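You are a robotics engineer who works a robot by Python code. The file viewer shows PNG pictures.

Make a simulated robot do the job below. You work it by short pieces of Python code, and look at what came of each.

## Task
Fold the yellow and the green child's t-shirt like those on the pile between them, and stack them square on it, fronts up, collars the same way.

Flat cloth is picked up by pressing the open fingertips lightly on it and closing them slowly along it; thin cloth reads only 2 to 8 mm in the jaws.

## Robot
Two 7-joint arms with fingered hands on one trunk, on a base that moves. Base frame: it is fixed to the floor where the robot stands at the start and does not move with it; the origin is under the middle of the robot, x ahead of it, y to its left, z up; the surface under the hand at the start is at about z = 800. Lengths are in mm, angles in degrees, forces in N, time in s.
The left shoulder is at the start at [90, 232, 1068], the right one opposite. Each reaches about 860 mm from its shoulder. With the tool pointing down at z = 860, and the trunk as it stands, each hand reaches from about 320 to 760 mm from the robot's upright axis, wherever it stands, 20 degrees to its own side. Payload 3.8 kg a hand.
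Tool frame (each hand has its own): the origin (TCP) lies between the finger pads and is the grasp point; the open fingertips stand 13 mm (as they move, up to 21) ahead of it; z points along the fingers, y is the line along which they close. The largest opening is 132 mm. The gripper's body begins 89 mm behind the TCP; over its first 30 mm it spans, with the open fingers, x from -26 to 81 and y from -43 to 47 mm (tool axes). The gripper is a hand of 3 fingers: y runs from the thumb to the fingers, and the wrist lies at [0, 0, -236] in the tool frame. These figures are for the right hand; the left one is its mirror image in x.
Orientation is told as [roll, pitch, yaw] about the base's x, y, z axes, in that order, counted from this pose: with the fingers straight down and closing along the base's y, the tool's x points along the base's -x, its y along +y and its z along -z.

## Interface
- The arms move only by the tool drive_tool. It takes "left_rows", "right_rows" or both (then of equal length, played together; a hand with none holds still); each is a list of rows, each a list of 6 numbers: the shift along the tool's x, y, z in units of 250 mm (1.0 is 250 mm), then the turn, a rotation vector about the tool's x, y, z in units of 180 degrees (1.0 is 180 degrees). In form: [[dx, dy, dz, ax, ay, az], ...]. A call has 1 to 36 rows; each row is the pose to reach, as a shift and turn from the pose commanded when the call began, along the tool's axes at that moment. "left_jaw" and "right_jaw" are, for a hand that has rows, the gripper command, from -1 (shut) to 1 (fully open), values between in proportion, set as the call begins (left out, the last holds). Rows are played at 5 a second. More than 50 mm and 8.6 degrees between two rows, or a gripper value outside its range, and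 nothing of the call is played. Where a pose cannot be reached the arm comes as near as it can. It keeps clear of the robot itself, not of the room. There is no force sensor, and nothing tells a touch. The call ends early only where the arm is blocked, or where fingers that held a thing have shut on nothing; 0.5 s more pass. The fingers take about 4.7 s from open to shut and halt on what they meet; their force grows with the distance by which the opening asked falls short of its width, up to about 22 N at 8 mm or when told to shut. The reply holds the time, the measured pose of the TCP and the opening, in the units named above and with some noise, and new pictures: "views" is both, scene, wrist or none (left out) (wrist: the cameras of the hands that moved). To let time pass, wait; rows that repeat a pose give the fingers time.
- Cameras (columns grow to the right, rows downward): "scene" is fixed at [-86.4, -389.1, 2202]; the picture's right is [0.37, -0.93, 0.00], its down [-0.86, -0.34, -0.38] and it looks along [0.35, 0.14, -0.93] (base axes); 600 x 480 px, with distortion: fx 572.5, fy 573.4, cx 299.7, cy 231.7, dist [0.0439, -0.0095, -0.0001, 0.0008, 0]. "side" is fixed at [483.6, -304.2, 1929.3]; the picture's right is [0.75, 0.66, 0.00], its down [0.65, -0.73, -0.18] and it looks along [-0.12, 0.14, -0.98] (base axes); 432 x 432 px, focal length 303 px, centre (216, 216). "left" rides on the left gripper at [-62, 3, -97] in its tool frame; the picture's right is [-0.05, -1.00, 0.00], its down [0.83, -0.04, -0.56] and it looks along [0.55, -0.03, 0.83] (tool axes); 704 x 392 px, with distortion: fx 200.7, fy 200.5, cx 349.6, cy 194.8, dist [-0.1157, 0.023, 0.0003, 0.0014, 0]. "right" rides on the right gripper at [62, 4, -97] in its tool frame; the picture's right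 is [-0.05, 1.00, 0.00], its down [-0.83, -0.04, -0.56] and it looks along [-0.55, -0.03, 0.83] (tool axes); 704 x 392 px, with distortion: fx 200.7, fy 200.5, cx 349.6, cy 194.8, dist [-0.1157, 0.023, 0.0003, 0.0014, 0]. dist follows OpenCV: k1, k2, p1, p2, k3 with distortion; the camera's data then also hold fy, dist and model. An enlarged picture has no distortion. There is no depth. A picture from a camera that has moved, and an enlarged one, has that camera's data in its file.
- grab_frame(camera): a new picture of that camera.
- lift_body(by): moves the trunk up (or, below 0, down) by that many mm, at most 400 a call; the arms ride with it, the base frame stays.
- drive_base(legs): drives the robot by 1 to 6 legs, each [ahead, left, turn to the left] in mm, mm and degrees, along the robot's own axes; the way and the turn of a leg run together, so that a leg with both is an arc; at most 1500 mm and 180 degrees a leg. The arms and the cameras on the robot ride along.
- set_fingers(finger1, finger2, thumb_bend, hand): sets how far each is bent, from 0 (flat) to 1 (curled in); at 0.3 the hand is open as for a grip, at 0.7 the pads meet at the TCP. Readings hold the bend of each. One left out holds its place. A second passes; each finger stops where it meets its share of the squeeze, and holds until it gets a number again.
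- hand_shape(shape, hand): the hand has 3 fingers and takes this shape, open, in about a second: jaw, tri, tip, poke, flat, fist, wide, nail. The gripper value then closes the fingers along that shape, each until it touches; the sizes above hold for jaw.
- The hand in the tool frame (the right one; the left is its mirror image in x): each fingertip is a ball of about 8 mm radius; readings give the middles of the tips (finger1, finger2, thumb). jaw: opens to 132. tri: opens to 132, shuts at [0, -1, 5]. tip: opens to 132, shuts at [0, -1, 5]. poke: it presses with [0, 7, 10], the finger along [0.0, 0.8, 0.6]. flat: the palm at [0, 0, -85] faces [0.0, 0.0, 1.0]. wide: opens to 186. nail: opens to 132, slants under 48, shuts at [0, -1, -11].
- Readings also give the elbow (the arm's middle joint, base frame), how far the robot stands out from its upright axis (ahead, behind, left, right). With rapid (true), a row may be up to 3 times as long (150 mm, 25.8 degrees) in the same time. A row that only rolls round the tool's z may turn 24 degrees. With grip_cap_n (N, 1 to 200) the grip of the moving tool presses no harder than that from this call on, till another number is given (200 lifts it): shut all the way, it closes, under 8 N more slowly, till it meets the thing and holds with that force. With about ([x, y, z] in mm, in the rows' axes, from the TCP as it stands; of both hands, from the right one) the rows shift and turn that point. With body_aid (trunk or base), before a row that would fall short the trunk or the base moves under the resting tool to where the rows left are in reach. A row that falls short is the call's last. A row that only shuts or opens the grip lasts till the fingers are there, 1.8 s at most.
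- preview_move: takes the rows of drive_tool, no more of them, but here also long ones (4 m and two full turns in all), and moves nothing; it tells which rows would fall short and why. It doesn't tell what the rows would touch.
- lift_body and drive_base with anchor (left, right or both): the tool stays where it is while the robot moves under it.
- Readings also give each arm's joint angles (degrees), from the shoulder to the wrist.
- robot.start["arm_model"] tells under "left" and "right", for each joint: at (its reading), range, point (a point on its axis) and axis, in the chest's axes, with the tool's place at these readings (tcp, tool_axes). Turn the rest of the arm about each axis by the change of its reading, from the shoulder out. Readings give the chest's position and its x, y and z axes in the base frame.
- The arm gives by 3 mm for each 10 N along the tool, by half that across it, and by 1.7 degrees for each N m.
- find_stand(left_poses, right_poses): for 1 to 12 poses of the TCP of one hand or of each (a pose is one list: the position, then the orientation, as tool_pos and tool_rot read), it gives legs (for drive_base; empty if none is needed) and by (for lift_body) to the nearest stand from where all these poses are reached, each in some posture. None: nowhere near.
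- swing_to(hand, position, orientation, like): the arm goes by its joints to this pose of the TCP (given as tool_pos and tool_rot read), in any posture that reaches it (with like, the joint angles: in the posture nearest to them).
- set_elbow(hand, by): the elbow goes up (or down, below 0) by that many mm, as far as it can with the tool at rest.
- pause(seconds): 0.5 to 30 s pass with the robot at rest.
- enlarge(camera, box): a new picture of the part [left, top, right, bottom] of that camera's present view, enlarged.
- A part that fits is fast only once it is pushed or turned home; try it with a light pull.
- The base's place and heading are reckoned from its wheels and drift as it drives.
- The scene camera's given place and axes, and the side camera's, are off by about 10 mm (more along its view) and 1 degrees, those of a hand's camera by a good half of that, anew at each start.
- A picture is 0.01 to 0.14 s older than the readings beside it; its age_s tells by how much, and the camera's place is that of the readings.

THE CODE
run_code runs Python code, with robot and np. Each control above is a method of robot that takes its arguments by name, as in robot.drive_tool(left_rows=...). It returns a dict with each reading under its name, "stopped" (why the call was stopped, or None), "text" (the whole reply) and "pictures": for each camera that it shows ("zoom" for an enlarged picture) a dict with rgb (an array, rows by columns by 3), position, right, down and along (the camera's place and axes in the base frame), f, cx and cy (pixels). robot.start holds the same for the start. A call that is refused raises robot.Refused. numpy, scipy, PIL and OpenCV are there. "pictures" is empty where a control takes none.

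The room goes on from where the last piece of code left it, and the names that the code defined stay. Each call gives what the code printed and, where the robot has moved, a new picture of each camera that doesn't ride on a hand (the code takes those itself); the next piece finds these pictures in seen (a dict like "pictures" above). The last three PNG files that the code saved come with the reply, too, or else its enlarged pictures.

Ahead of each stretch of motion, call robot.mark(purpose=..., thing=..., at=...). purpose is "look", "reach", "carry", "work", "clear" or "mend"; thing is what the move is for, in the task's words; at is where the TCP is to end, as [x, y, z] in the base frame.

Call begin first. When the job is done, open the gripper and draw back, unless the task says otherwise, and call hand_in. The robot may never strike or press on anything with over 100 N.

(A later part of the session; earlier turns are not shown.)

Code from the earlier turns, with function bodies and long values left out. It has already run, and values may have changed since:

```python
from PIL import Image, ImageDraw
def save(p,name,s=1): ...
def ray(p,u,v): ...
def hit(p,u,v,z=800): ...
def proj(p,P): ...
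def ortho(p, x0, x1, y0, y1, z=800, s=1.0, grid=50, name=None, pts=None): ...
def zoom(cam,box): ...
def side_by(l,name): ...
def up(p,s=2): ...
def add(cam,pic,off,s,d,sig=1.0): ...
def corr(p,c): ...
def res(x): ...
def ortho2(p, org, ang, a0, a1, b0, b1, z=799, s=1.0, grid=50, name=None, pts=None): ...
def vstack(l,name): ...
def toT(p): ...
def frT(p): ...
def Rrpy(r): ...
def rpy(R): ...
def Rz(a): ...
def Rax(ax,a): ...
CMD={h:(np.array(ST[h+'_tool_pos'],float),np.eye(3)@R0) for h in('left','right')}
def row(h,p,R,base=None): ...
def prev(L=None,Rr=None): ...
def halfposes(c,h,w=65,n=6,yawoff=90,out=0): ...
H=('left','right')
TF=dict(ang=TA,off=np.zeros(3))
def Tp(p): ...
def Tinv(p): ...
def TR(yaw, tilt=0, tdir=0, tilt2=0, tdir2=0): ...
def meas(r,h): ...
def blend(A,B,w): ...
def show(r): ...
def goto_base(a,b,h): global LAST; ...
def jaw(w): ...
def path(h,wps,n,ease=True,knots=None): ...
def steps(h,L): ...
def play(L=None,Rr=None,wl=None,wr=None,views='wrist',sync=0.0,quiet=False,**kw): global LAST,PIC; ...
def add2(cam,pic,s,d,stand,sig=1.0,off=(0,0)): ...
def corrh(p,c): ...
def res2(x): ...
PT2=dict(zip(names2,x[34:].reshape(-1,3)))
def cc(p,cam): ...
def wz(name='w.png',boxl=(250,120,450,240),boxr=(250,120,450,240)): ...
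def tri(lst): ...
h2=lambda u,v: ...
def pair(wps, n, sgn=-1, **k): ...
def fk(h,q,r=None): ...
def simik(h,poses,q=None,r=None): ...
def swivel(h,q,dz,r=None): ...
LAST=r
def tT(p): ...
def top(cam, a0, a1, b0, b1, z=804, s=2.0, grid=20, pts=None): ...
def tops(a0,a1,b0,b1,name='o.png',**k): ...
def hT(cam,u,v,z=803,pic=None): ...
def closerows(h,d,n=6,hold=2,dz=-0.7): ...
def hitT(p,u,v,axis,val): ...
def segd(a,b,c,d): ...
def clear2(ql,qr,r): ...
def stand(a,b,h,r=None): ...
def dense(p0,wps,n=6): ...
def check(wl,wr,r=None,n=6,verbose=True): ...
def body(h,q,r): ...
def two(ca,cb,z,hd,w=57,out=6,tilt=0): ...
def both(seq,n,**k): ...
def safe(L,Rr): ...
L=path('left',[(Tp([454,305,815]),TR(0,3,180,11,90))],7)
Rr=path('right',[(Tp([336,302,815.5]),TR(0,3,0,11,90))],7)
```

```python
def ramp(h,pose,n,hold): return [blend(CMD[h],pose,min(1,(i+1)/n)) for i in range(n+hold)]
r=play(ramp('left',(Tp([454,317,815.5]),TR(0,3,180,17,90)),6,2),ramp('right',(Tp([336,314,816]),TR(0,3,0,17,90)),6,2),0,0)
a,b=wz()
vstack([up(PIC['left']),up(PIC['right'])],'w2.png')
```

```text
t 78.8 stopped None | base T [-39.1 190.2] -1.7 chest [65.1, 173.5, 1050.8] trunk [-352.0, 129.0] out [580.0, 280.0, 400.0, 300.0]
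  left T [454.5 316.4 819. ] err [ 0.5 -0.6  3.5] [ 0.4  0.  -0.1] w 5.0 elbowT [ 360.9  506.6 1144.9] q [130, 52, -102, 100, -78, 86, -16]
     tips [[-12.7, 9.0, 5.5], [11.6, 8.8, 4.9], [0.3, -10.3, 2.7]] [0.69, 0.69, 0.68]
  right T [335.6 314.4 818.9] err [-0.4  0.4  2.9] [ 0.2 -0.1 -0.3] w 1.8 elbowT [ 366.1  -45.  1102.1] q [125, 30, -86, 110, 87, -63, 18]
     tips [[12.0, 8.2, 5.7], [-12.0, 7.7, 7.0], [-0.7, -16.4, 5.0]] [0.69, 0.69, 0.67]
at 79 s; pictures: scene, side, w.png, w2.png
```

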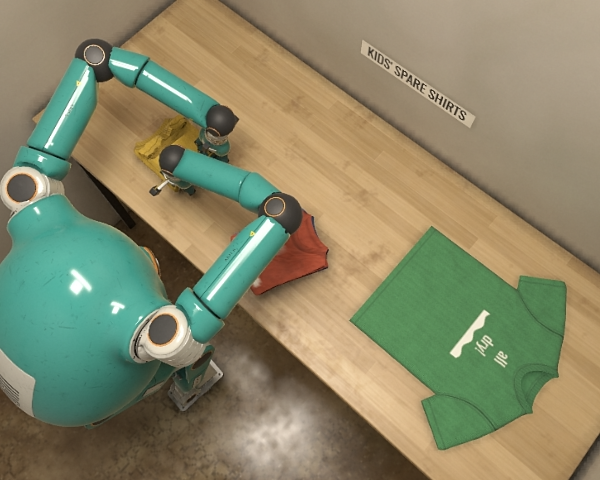

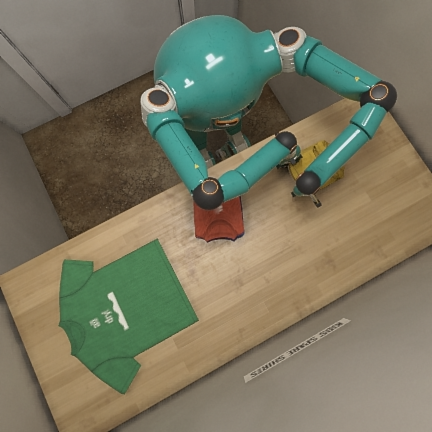

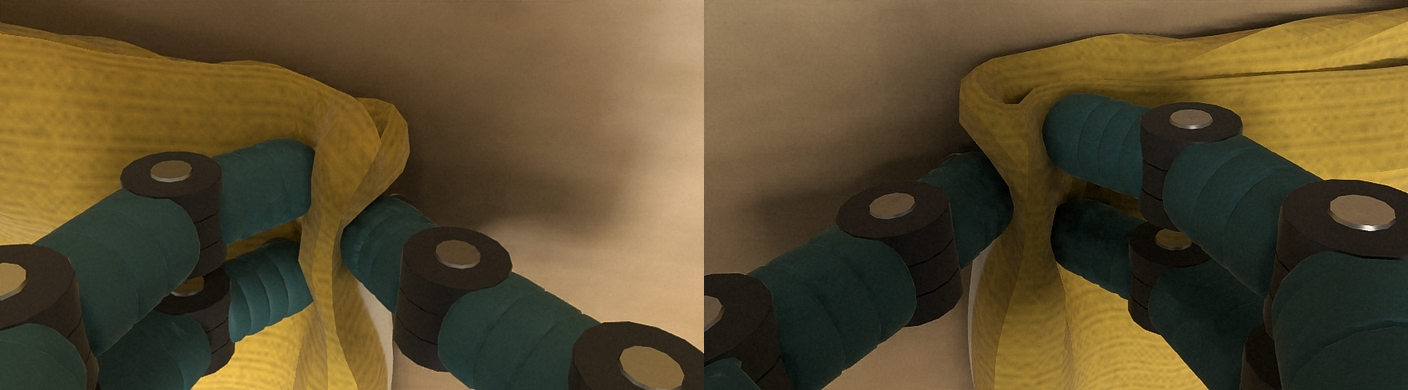

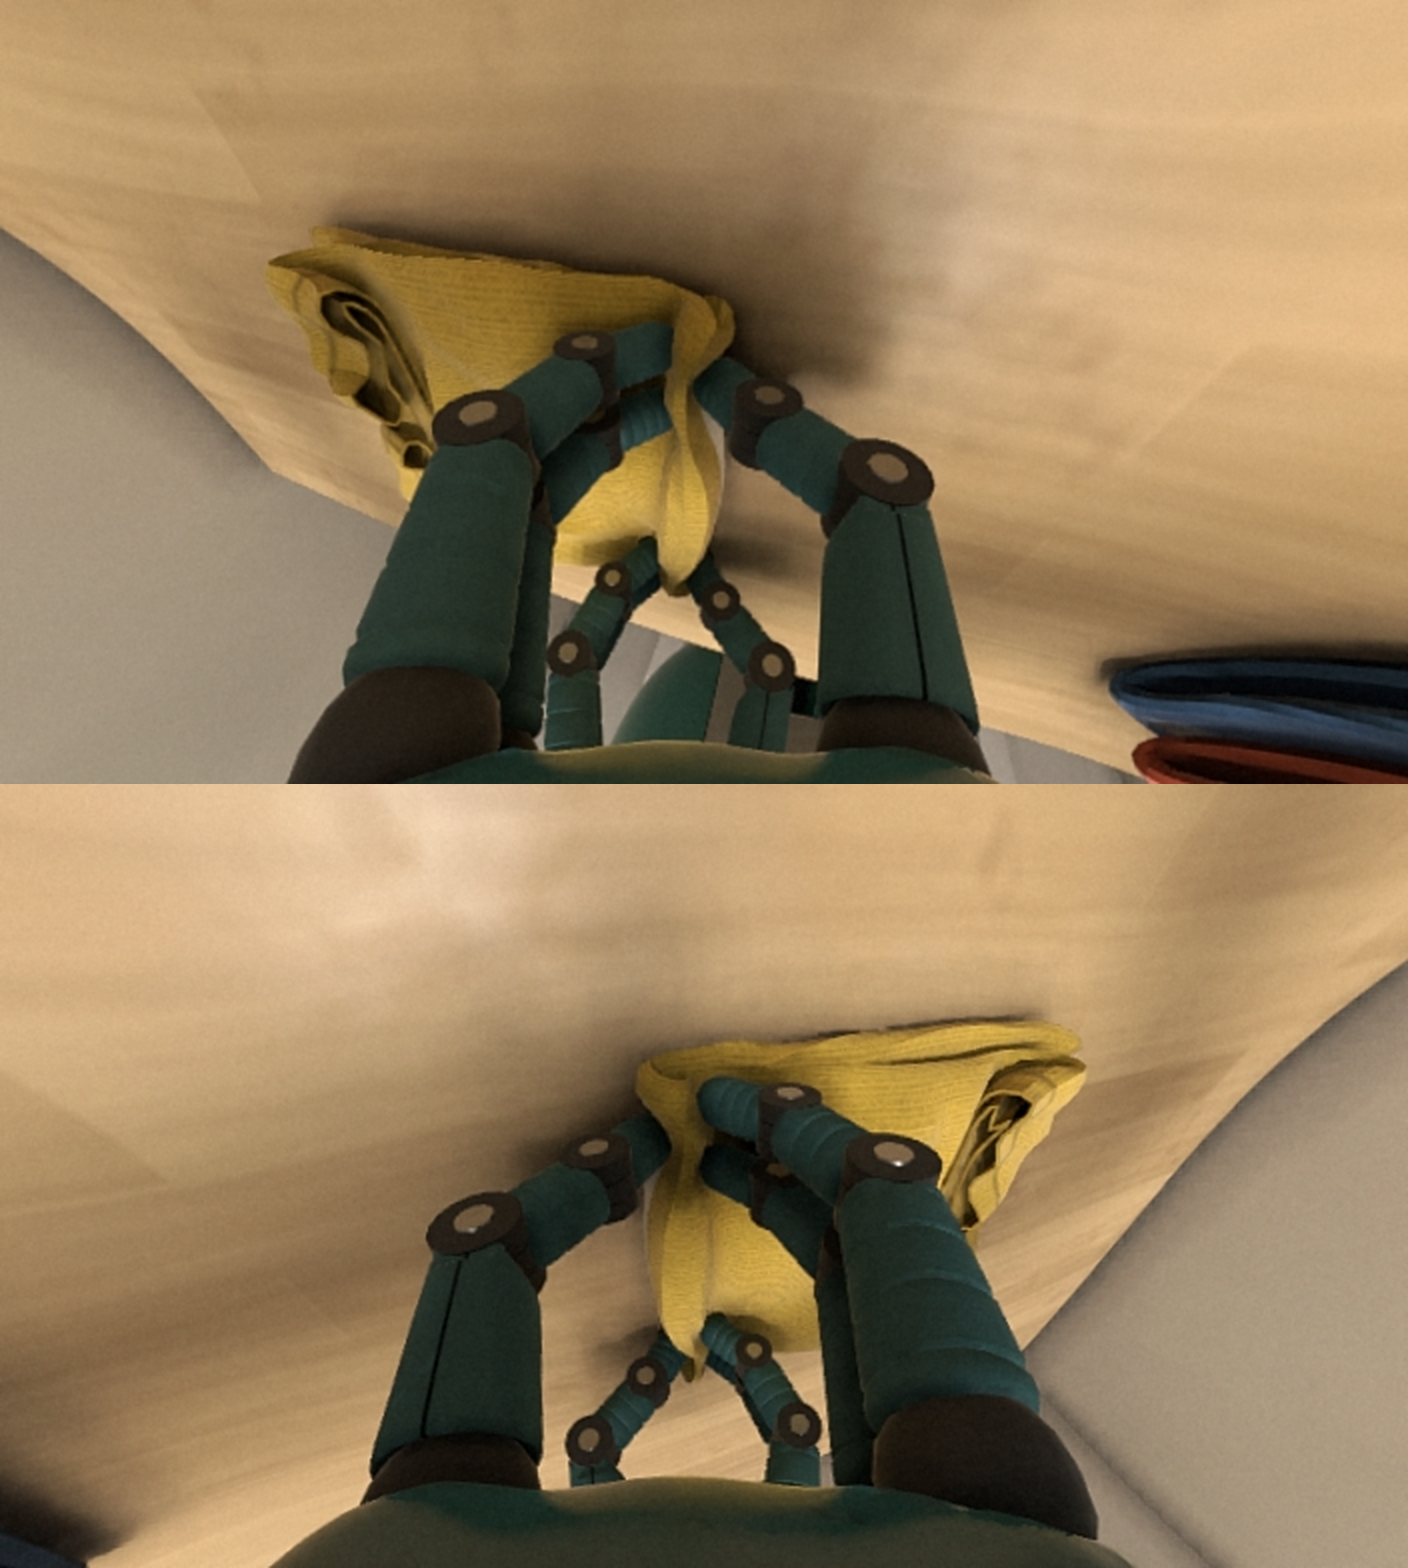

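```python
robot.mark(purpose='carry',thing='yellow t-shirt',at=Tp([312,71,855]).tolist())
L,Rr=both([two(395,322,870,-90,w=59,out=4,tilt=-14),two(396,345,970,-90,w=59,out=5,tilt=-4),two(400,335,1060,-90,w=59,out=6,tilt=6),two(420,270,1085,-72,w=59,out=6,tilt=12)],20)
if safe(L,Rr):
    r=play(L,Rr)
    vstack([up(PIC['left']),up(PIC['right'])],'w2.png')
    tops(200,540,-180,160,z=828,s=2.5)
```

```text
ok every row is in reach clear (23, 6, 6) elbows 580 -43 [28.8, 4.4, 28.8, 4.4]
t 83.7 stopped None | base T [-39.1 190.2] -1.7 chest [65.6, 173.5, 1051.2] trunk [-352.0, 129.0] out [600.0, 280.0, 450.0, 300.0]
  left T [ 477.   288.8 1085. ] err [0.9 0.6 0. ] [0.3 0.  0. ] w 5.0 elbowT [ 299.2  559.9 1229. ] q [147, 65, -87, 84, -52, 94, -16]
     tips [[-12.5, 7.6, 5.3], [11.6, 8.8, 4.9], [0.3, -10.3, 2.7]] [0.7, 0.7, 0.68]
  right T [ 364.3  251.4 1085.6] err [ 0.4 -0.4  0.6] [ 0.2  0.2 -0.1] w 3.6 elbowT [ 304.8   -1.2 1250.8] q [152, 28, -73, 83, 114, -109, -20]
     tips [[12.8, 4.8, 4.3], [-12.6, 4.7, 5.2], [1.1, -14.2, 3.1]] [0.72, 0.71, 0.67]
at 85 s; pictures: scene, side, w2.png, o.png
```

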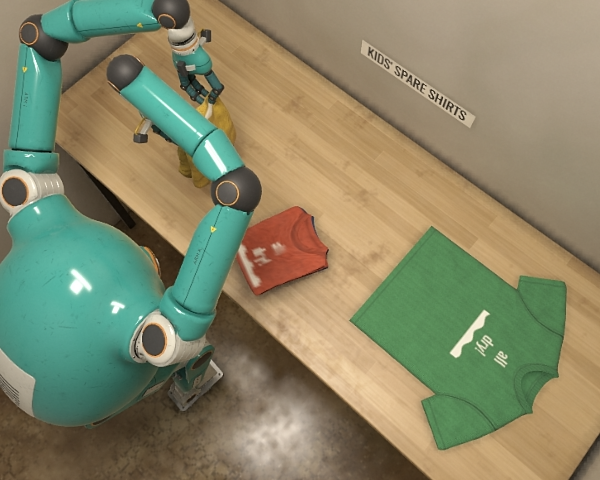

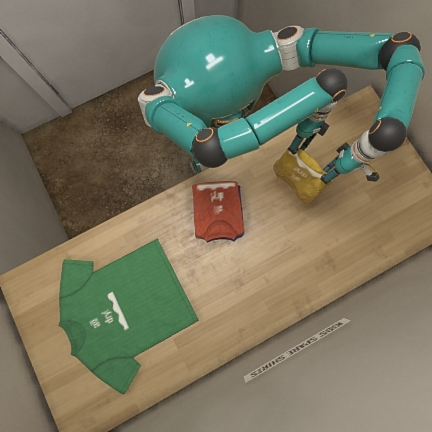

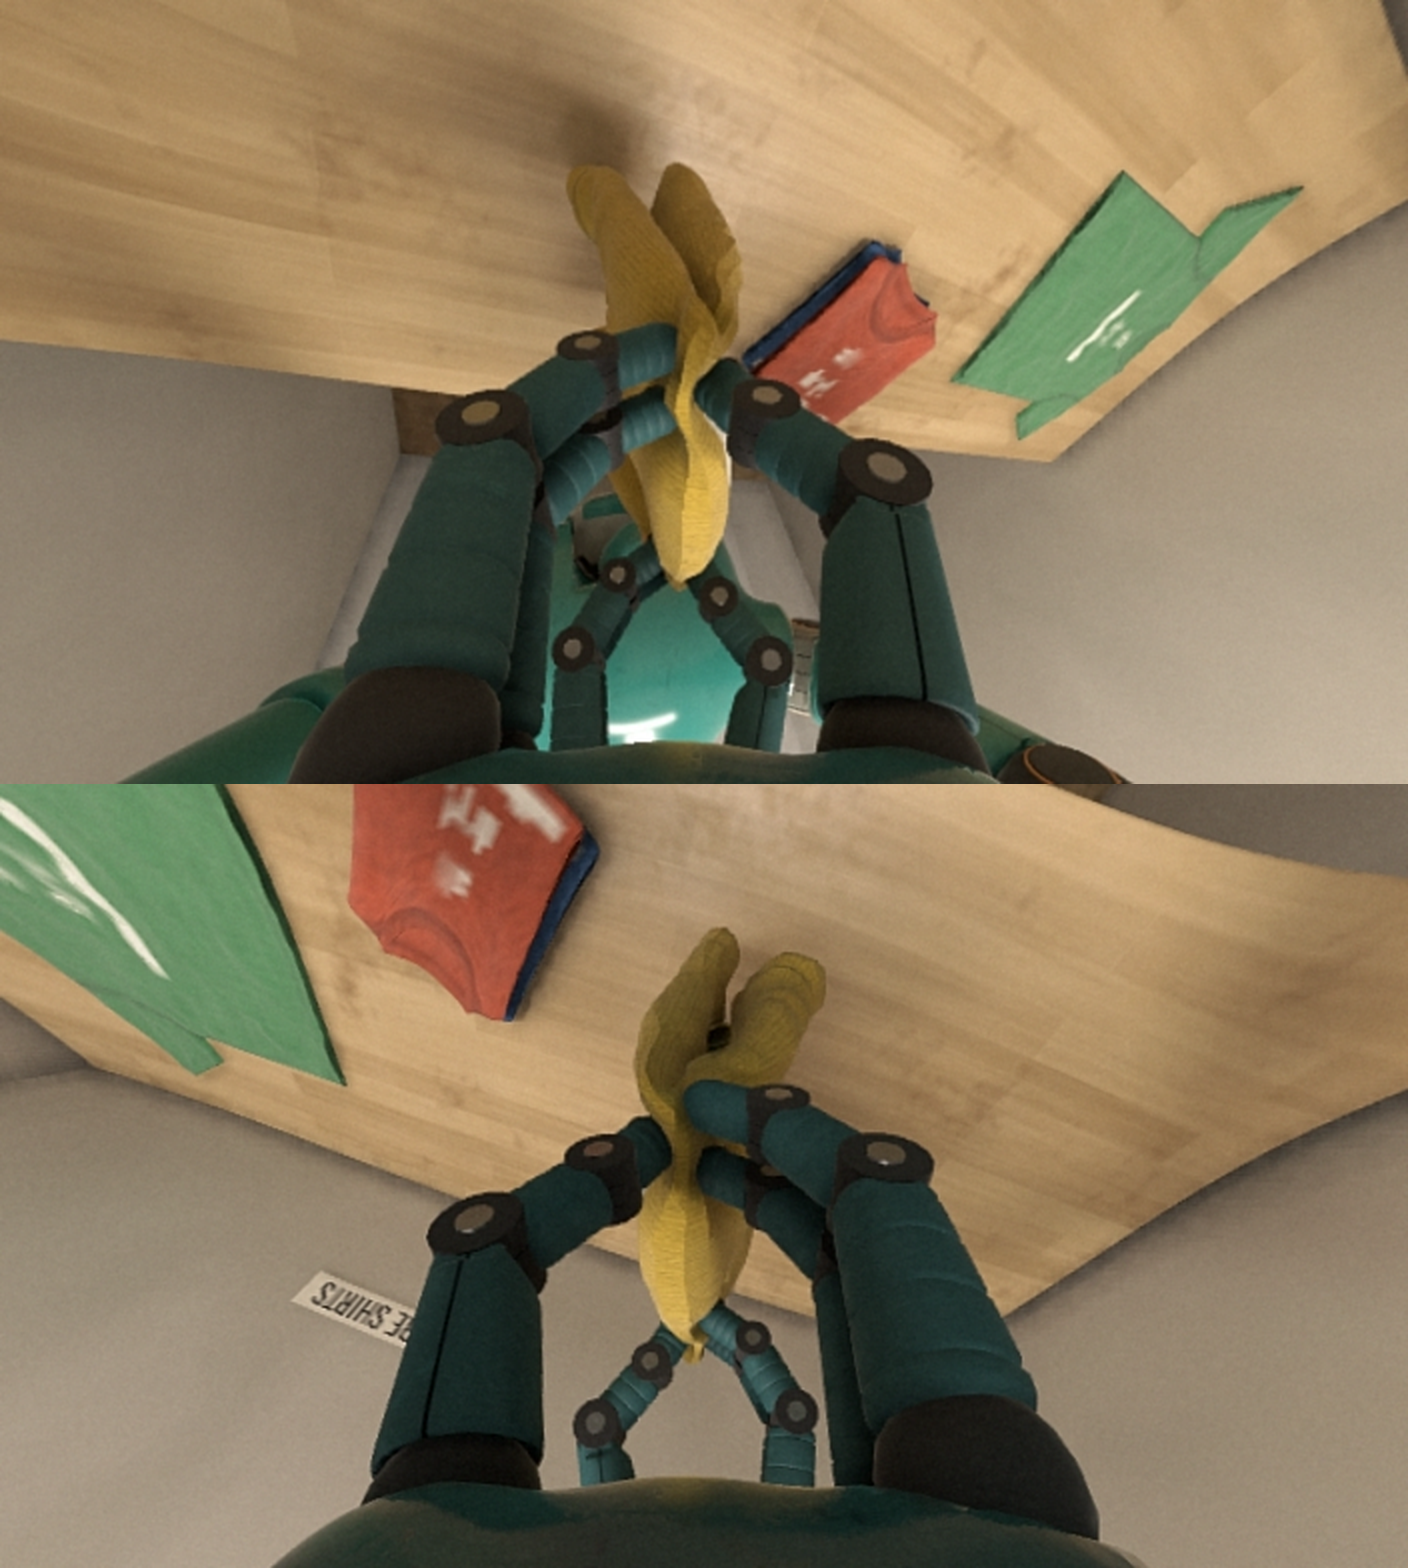

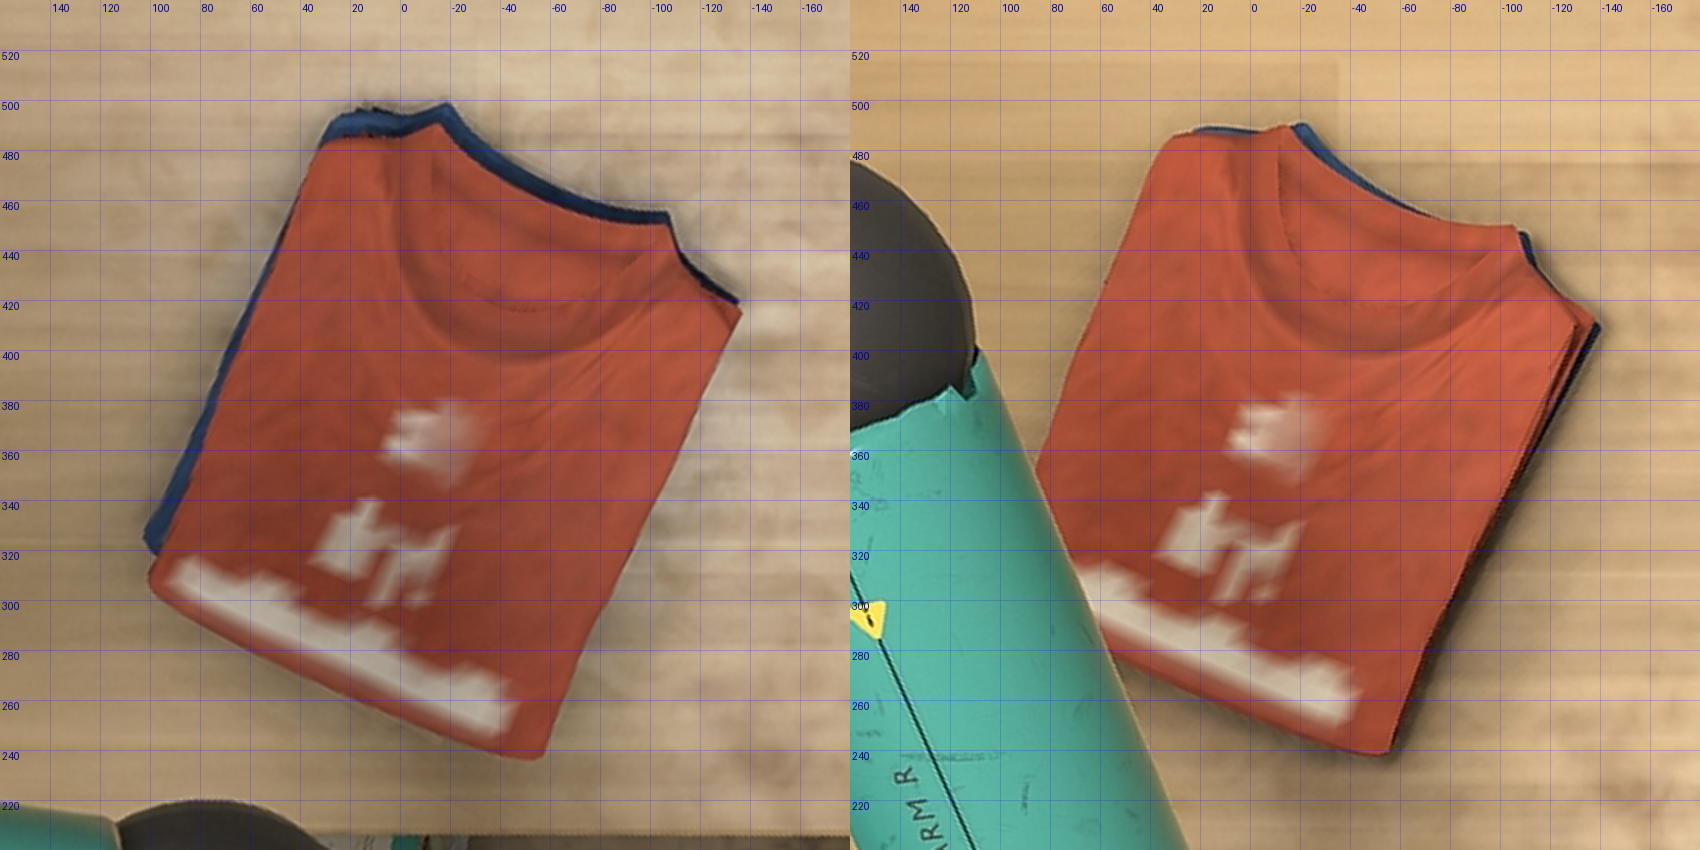

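```python
za=zoom('side',[262,135,342,215]); zb=zoom('scene',[160,85,260,200]); zc=zoom('left',[260,70,400,190]); zd=zoom('right',[290,60,440,180])
vstack([side_by([up(za),up(zb)],'t1.png'),side_by([zc,zd],'t2.png')],'w.png')
```

```text
at 86 s; pictures: t2.png
```

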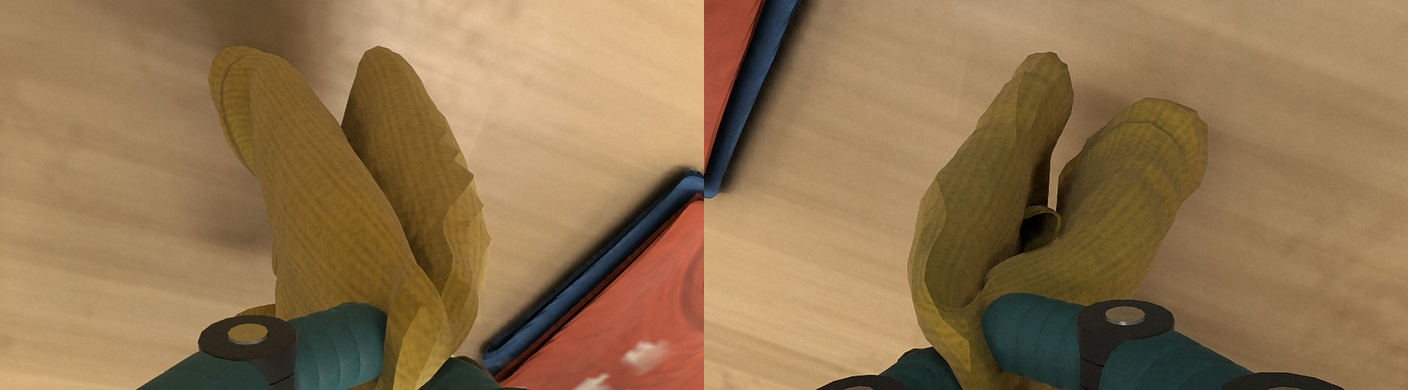

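View /workdir/runs/start0/w.png

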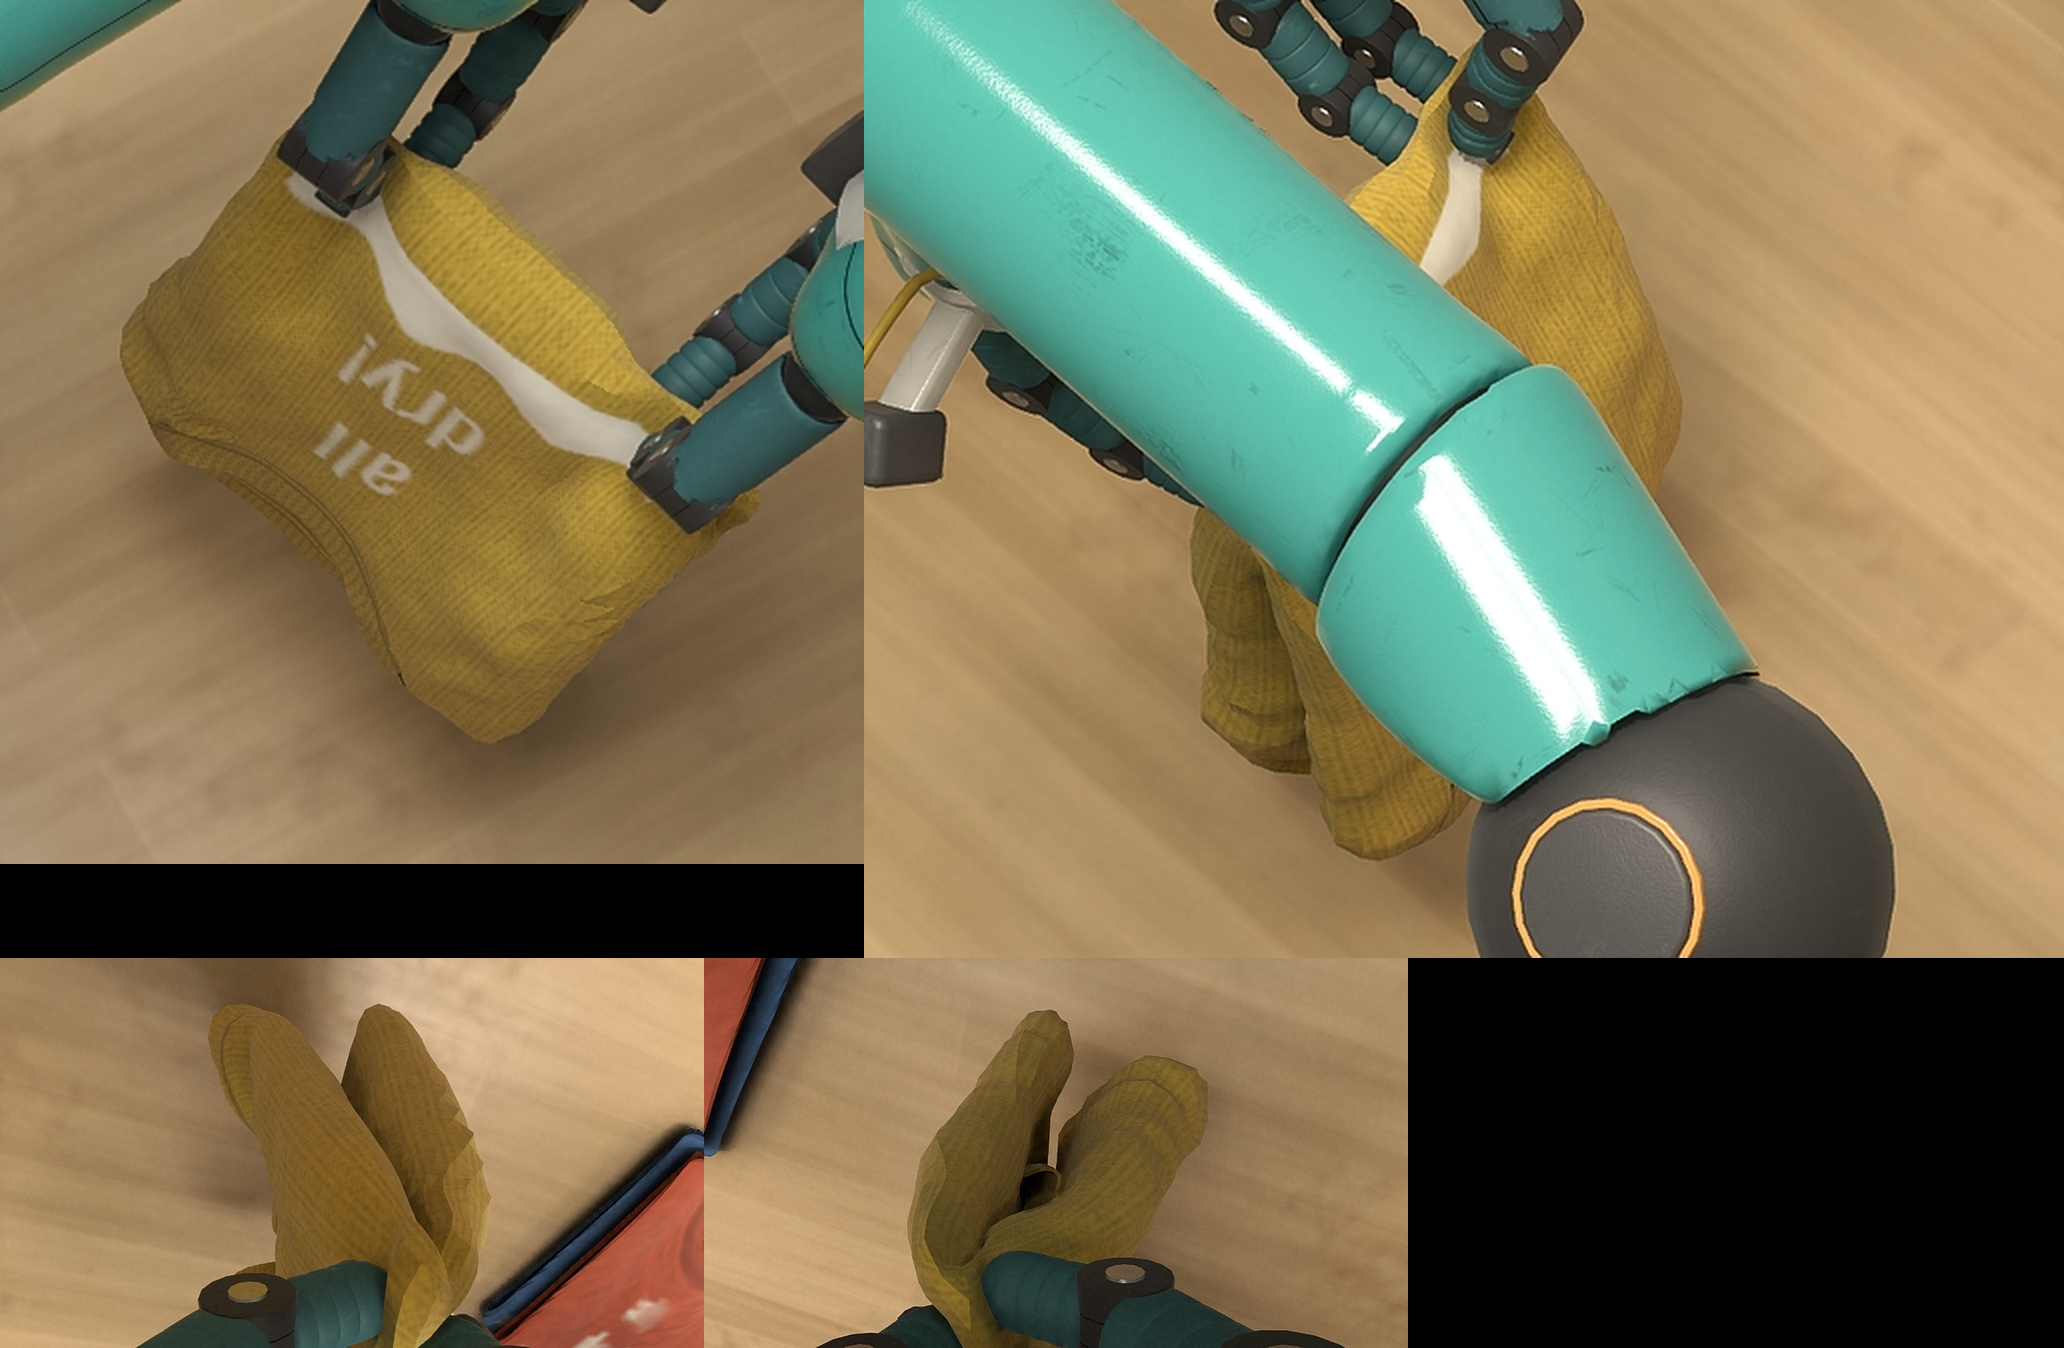

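```python
PO=np.array([269,24.5]); PH=-23.0
def pile(s,z,tilt,l=0,dh=0,w=59,out=5):
    u=np.array([np.cos(np.radians(PH)),np.sin(np.radians(PH))]); c=PO+s*u+l*np.array([-u[1],u[0]])
    return two(c[0],c[1],z,PH+dh,w=w,out=out,tilt=tilt)
r=goto_base(-70,160,-21)
for h in H: CMD[h]=(meas(LAST,h)[0],CMD[h][1])
L,Rr=both([two(455,10,1082,-55,w=59,out=5,tilt=13),pile(265,1062,14)],22)
lay=[pile(215,1033,10),pile(163,1019,8),pile(118,995,10),pile(81,962,14),pile(50,923,18),pile(30,880,22),pile(22,856,24)]
print(prev(L[1::2]+[x[0] for x in lay],Rr[1::2]+[x[1] for x in lay]))
if safe(L,Rr):
    r=play(L,Rr)
    vstack([up(PIC['left']),up(PIC['right'])],'w2.png')
```

```text
t 87.9 stopped None | base T [-73.7 155. ] -20.9 chest [19.9, 143.0, 1051.4] trunk [-352.0, 129.0] out [600.0, 280.0, 450.0, 300.0]
  left T [ 451.2   83.9 1084.5] err [ 3.   2.8 -0.2] [ 0.1 -0.   0.1] w 5.0 elbowT [ 372.2  397.7 1228.8] q [147, 65, -87, 84, -52, 94, -16]
     tips [[-12.5, 7.6, 5.3], [12.1, 8.3, 4.5], [0.3, -10.3, 2.7]] [0.7, 0.7, 0.68]
  right T [ 332.8   86.6 1085. ] err [2.8 2.9 0. ] [ 0.1  0.1 -0. ] w 3.6 elbowT [ 193.7 -133.2 1251.1] q [152, 28, -73, 83, 114, -109, -20]
     tips [[12.8, 4.8, 4.3], [-12.6, 4.7, 5.2], [1.1, -14.2, 3.1]] [0.72, 0.71, 0.67]
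every row is in reach
left fingertips at the last pose, as now bent (base frame): [[319.0, -27.0, 848.0], [302.0, -44.0, 850.0], [322.0, -46.0, 858.0]]
right fingertips at the last pose, as now bent (base frame): [[225.0, -133.0, 849.0], [240.0, -115.0, 850.0], [245.0, -136.0, 858.0]]
ok every row is in reach clear (29, 6, 6) elbows 398 -259 [10.3, 4.9, 19.6, 4.9]
t 93.0 stopped None | base T [-73.8 154.9] -20.9 chest [19.0, 142.6, 1051.2] trunk [-352.0, 129.0] out [680.0, 280.0, 350.0, 370.0]
  left T [ 535.6  -25.2 1062.1] err [-0.3 -0.5  0.1] [0.  0.1 0.1] w 5.0 elbowT [ 362.7  282.  1242. ] q [150, 44, -100, 64, -62, 83, 46]
     tips [[-12.5, 7.6, 5.3], [11.8, 8.1, 3.9], [0.3, -10.3, 2.7]] [0.7, 0.7, 0.68]
  right T [ 488.7 -134.2 1061.1] err [-1.2 -0.9 -0.9] [ 0.1 -0.1  0.1] w 2.9 elbowT [ 180.2 -261.4 1185. ] q [136, 48, -71, 68, 97, -97, -126]
     tips [[12.8, 4.8, 4.3], [-11.8, 3.7, 5.8], [-0.5, -13.5, 3.0]] [0.72, 0.71, 0.67]
at 93 s; pictures: scene, side, w2.png
```

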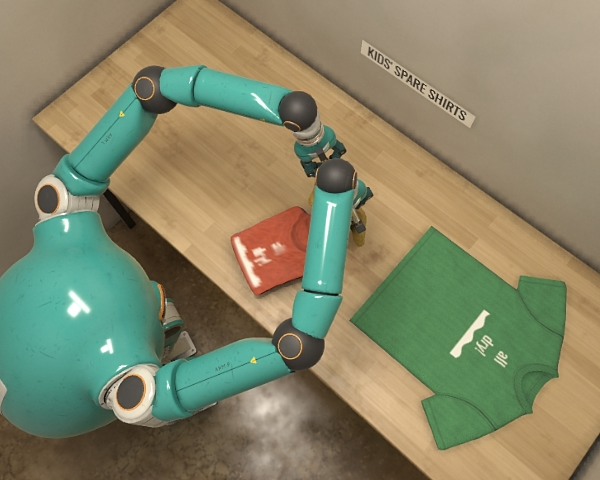

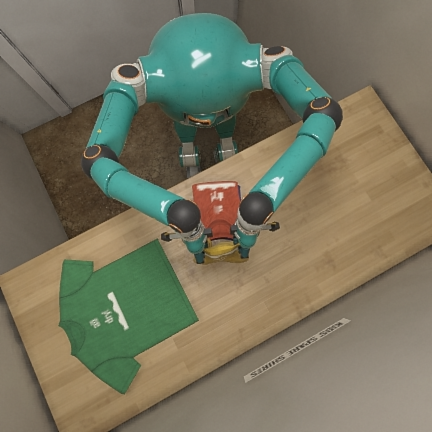

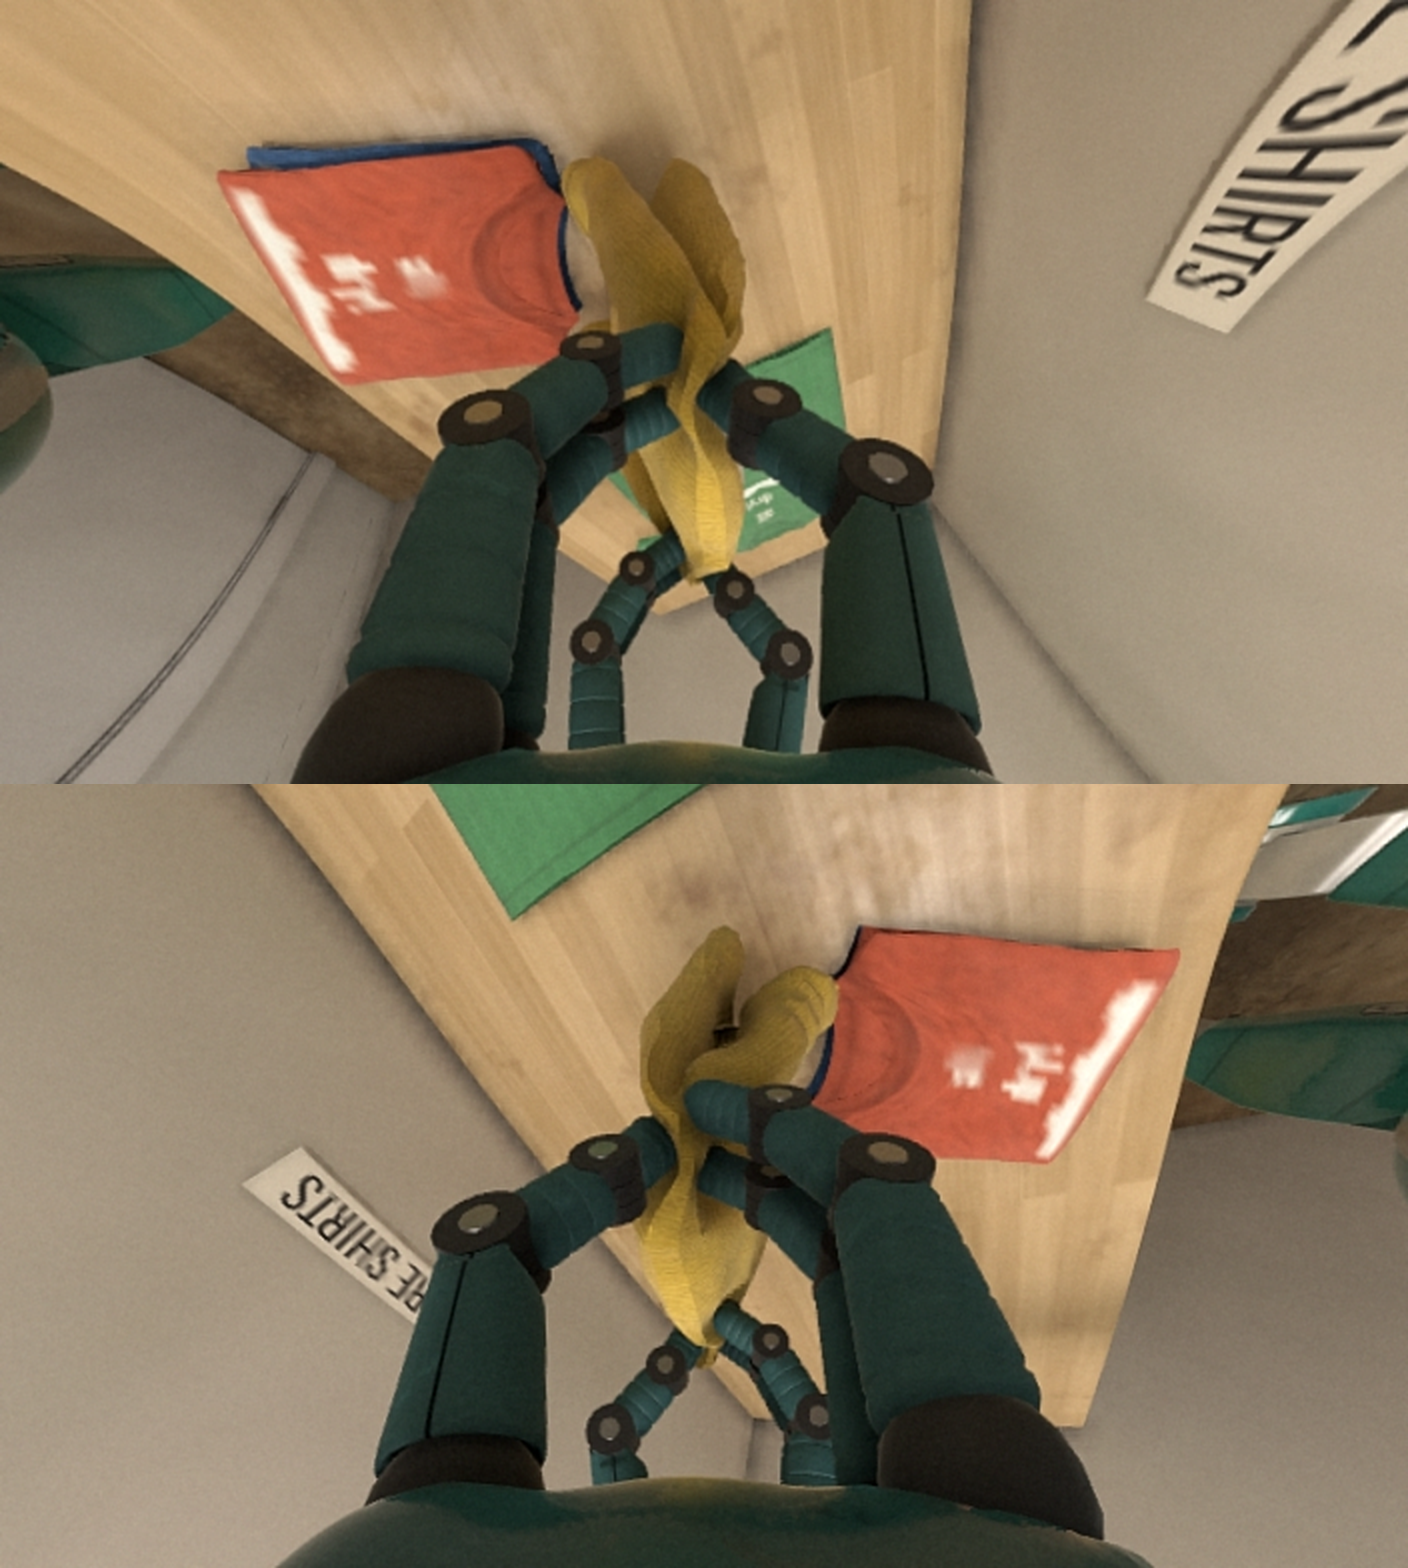

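```python
def toP(p):
    u=np.array([np.cos(np.radians(PH)),np.sin(np.radians(PH))]); d=np.array(p[:2])-PO
    return np.array([d@u,d@[-u[1],u[0]],p[2]])
print('fixed:',[toP(np.array(x)) for x in [(308,101,828),(236,-54,828),(486,30,828),(413,-134,828),(490,-15,828),(450,-106,828)]])
print('L:',[toP(hT('left',*uv,828)) for uv in [(218,173),(343,384),(522,146),(561,195),(579,315)]])
print('R:',[toP(hT('right',u,v-784,828)) for u,v in [(1048,1162),(1179,951),(864,928),(836,980)]])
print('green hem far: L',hT('left',831,328,802),'R',hT('right',513,920-784,802),toT(PT2['gHf']))
# hands as the fixed cameras see them
za=zoom('side',[170,195,270,285]); zb=zoom('scene',[280,120,390,260])
def marks(p,cam,pts,s=2):
    im=up(p,s); d=ImageDraw.Draw(im)
    for u,v in proj(cc(p,cam),pts): u=(u+.5)*s; v=(v+.5)*s; d.ellipse([u-5,v-5,u+5,v+5],outline=(255,0,255))
    return im
def handpts():
    o=[]
    for h in H:
        p,R=meas(LAST,h); p=p-TF['off']
        o+=[p+R@np.array(t) for t in LAST[h+'_fingertips']]+[p+R@[0,0,-236]]
    return o
side_by([marks(za,'side',handpts()),marks(zb,'scene',handpts())],'w.png')
```

```text
fixed: [array([  6. ,  85.7, 828. ]), array([  0.3, -85.2, 828. ]), array([197.6,  89.9, 828. ]), array([194.5, -89.6, 828. ]), array([218.9,  50. , 828. ]), array([217.6, -49.4, 828. ])]
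L: [array([  8.8,  88.7, 828. ]), array([  6., -83., 828.]), array([201.3,  95.5, 828. ]), array([223.4,  61.5, 828. ]), array([224.6, -39.2, 828. ])]
R: [array([  1.9,  90.5, 828. ]), array([  0.5, -82.9, 828. ]), array([200.4, -88. , 828. ]), array([214.7, -52.1, 828. ])]
green hem far: L [ 694.2 -258.8  802. ] R [ 684.8 -259.4  802. ] [ 683.1 -264.9  800.9]
at 94 s; pictures: none, as the robot has not moved
```

View /workdir/runs/start0/w.png

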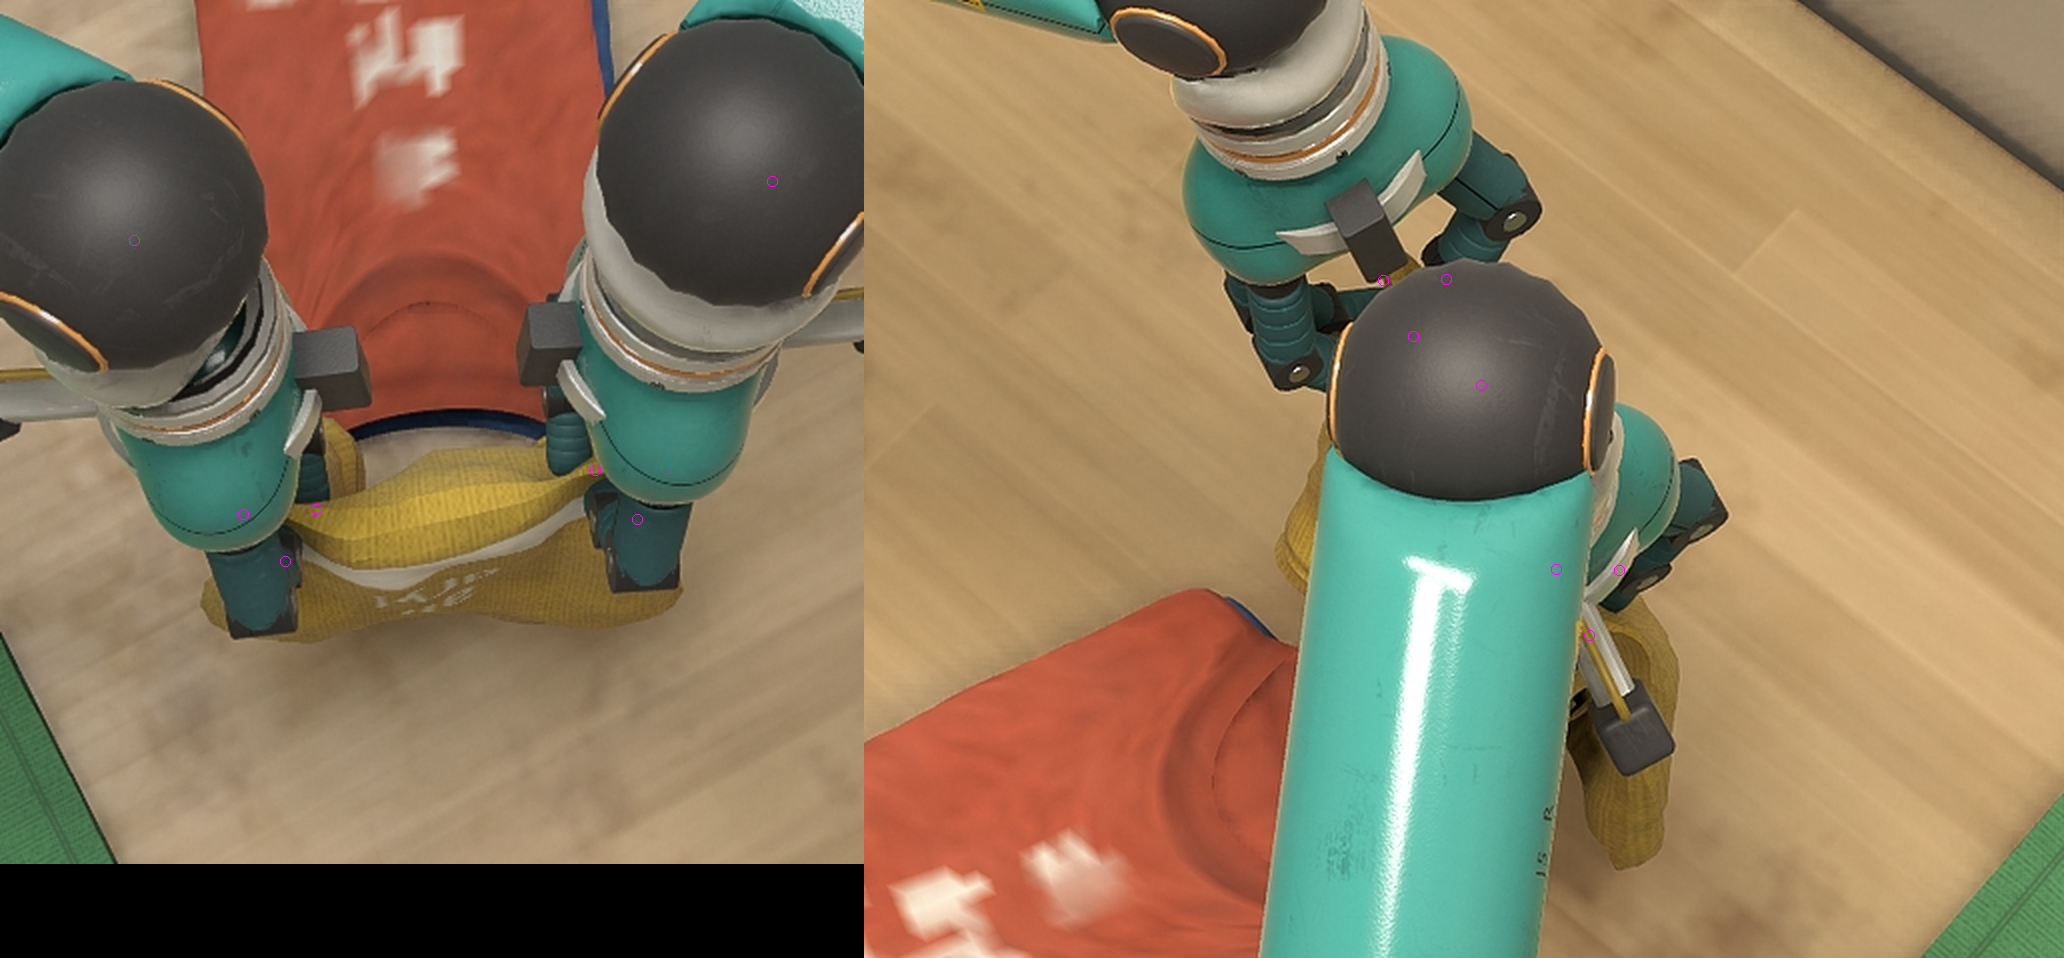

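```python
def pl(s,z,t): return pile(s+2,z,t,l=5,dh=-1.5,w=61.5,out=5)
L,Rr=both([pl(242,1040,12),pl(200,1028,9),pl(160,1015,8),pl(116,991,10)],14)
if safe(L,Rr):
    r=play(L,Rr)
    vstack([up(PIC['left']),up(PIC['right'])],'w2.png')
```

```text
ok every row is in reach clear (31, 6, 6) elbows 372 -316 [19.2, 1.2, 19.0, 1.2]
t 97.3 stopped None | base T [-73.8 154.9] -20.9 chest [19.0, 142.6, 1050.8] trunk [-352.0, 129.0] out [540.0, 280.0, 420.0, 420.0]
  left T [404.8  38.4 991.2] err [-0.3 -0.6  0.2] [ 0.1 -0.1 -0. ] w 5.0 elbowT [ 365.8  371.4 1245. ] q [152, 60, -98, 107, -65, 75, 69]
     tips [[-12.5, 7.6, 5.3], [11.8, 8.1, 3.9], [0.3, -10.3, 2.7]] [0.7, 0.7, 0.68]
  right T [353.6 -73.6 991.1] err [-0.5 -0.6  0.1] [-0.1  0.1 -0.2] w 3.2 elbowT [ 140.1 -316.1 1168.2] q [131, 59, -70, 109, 103, -93, -96]
     tips [[12.8, 4.8, 4.3], [-11.8, 3.7, 5.8], [-0.5, -13.5, 3.0]] [0.72, 0.71, 0.67]
at 97 s; pictures: scene, side, w2.png
```

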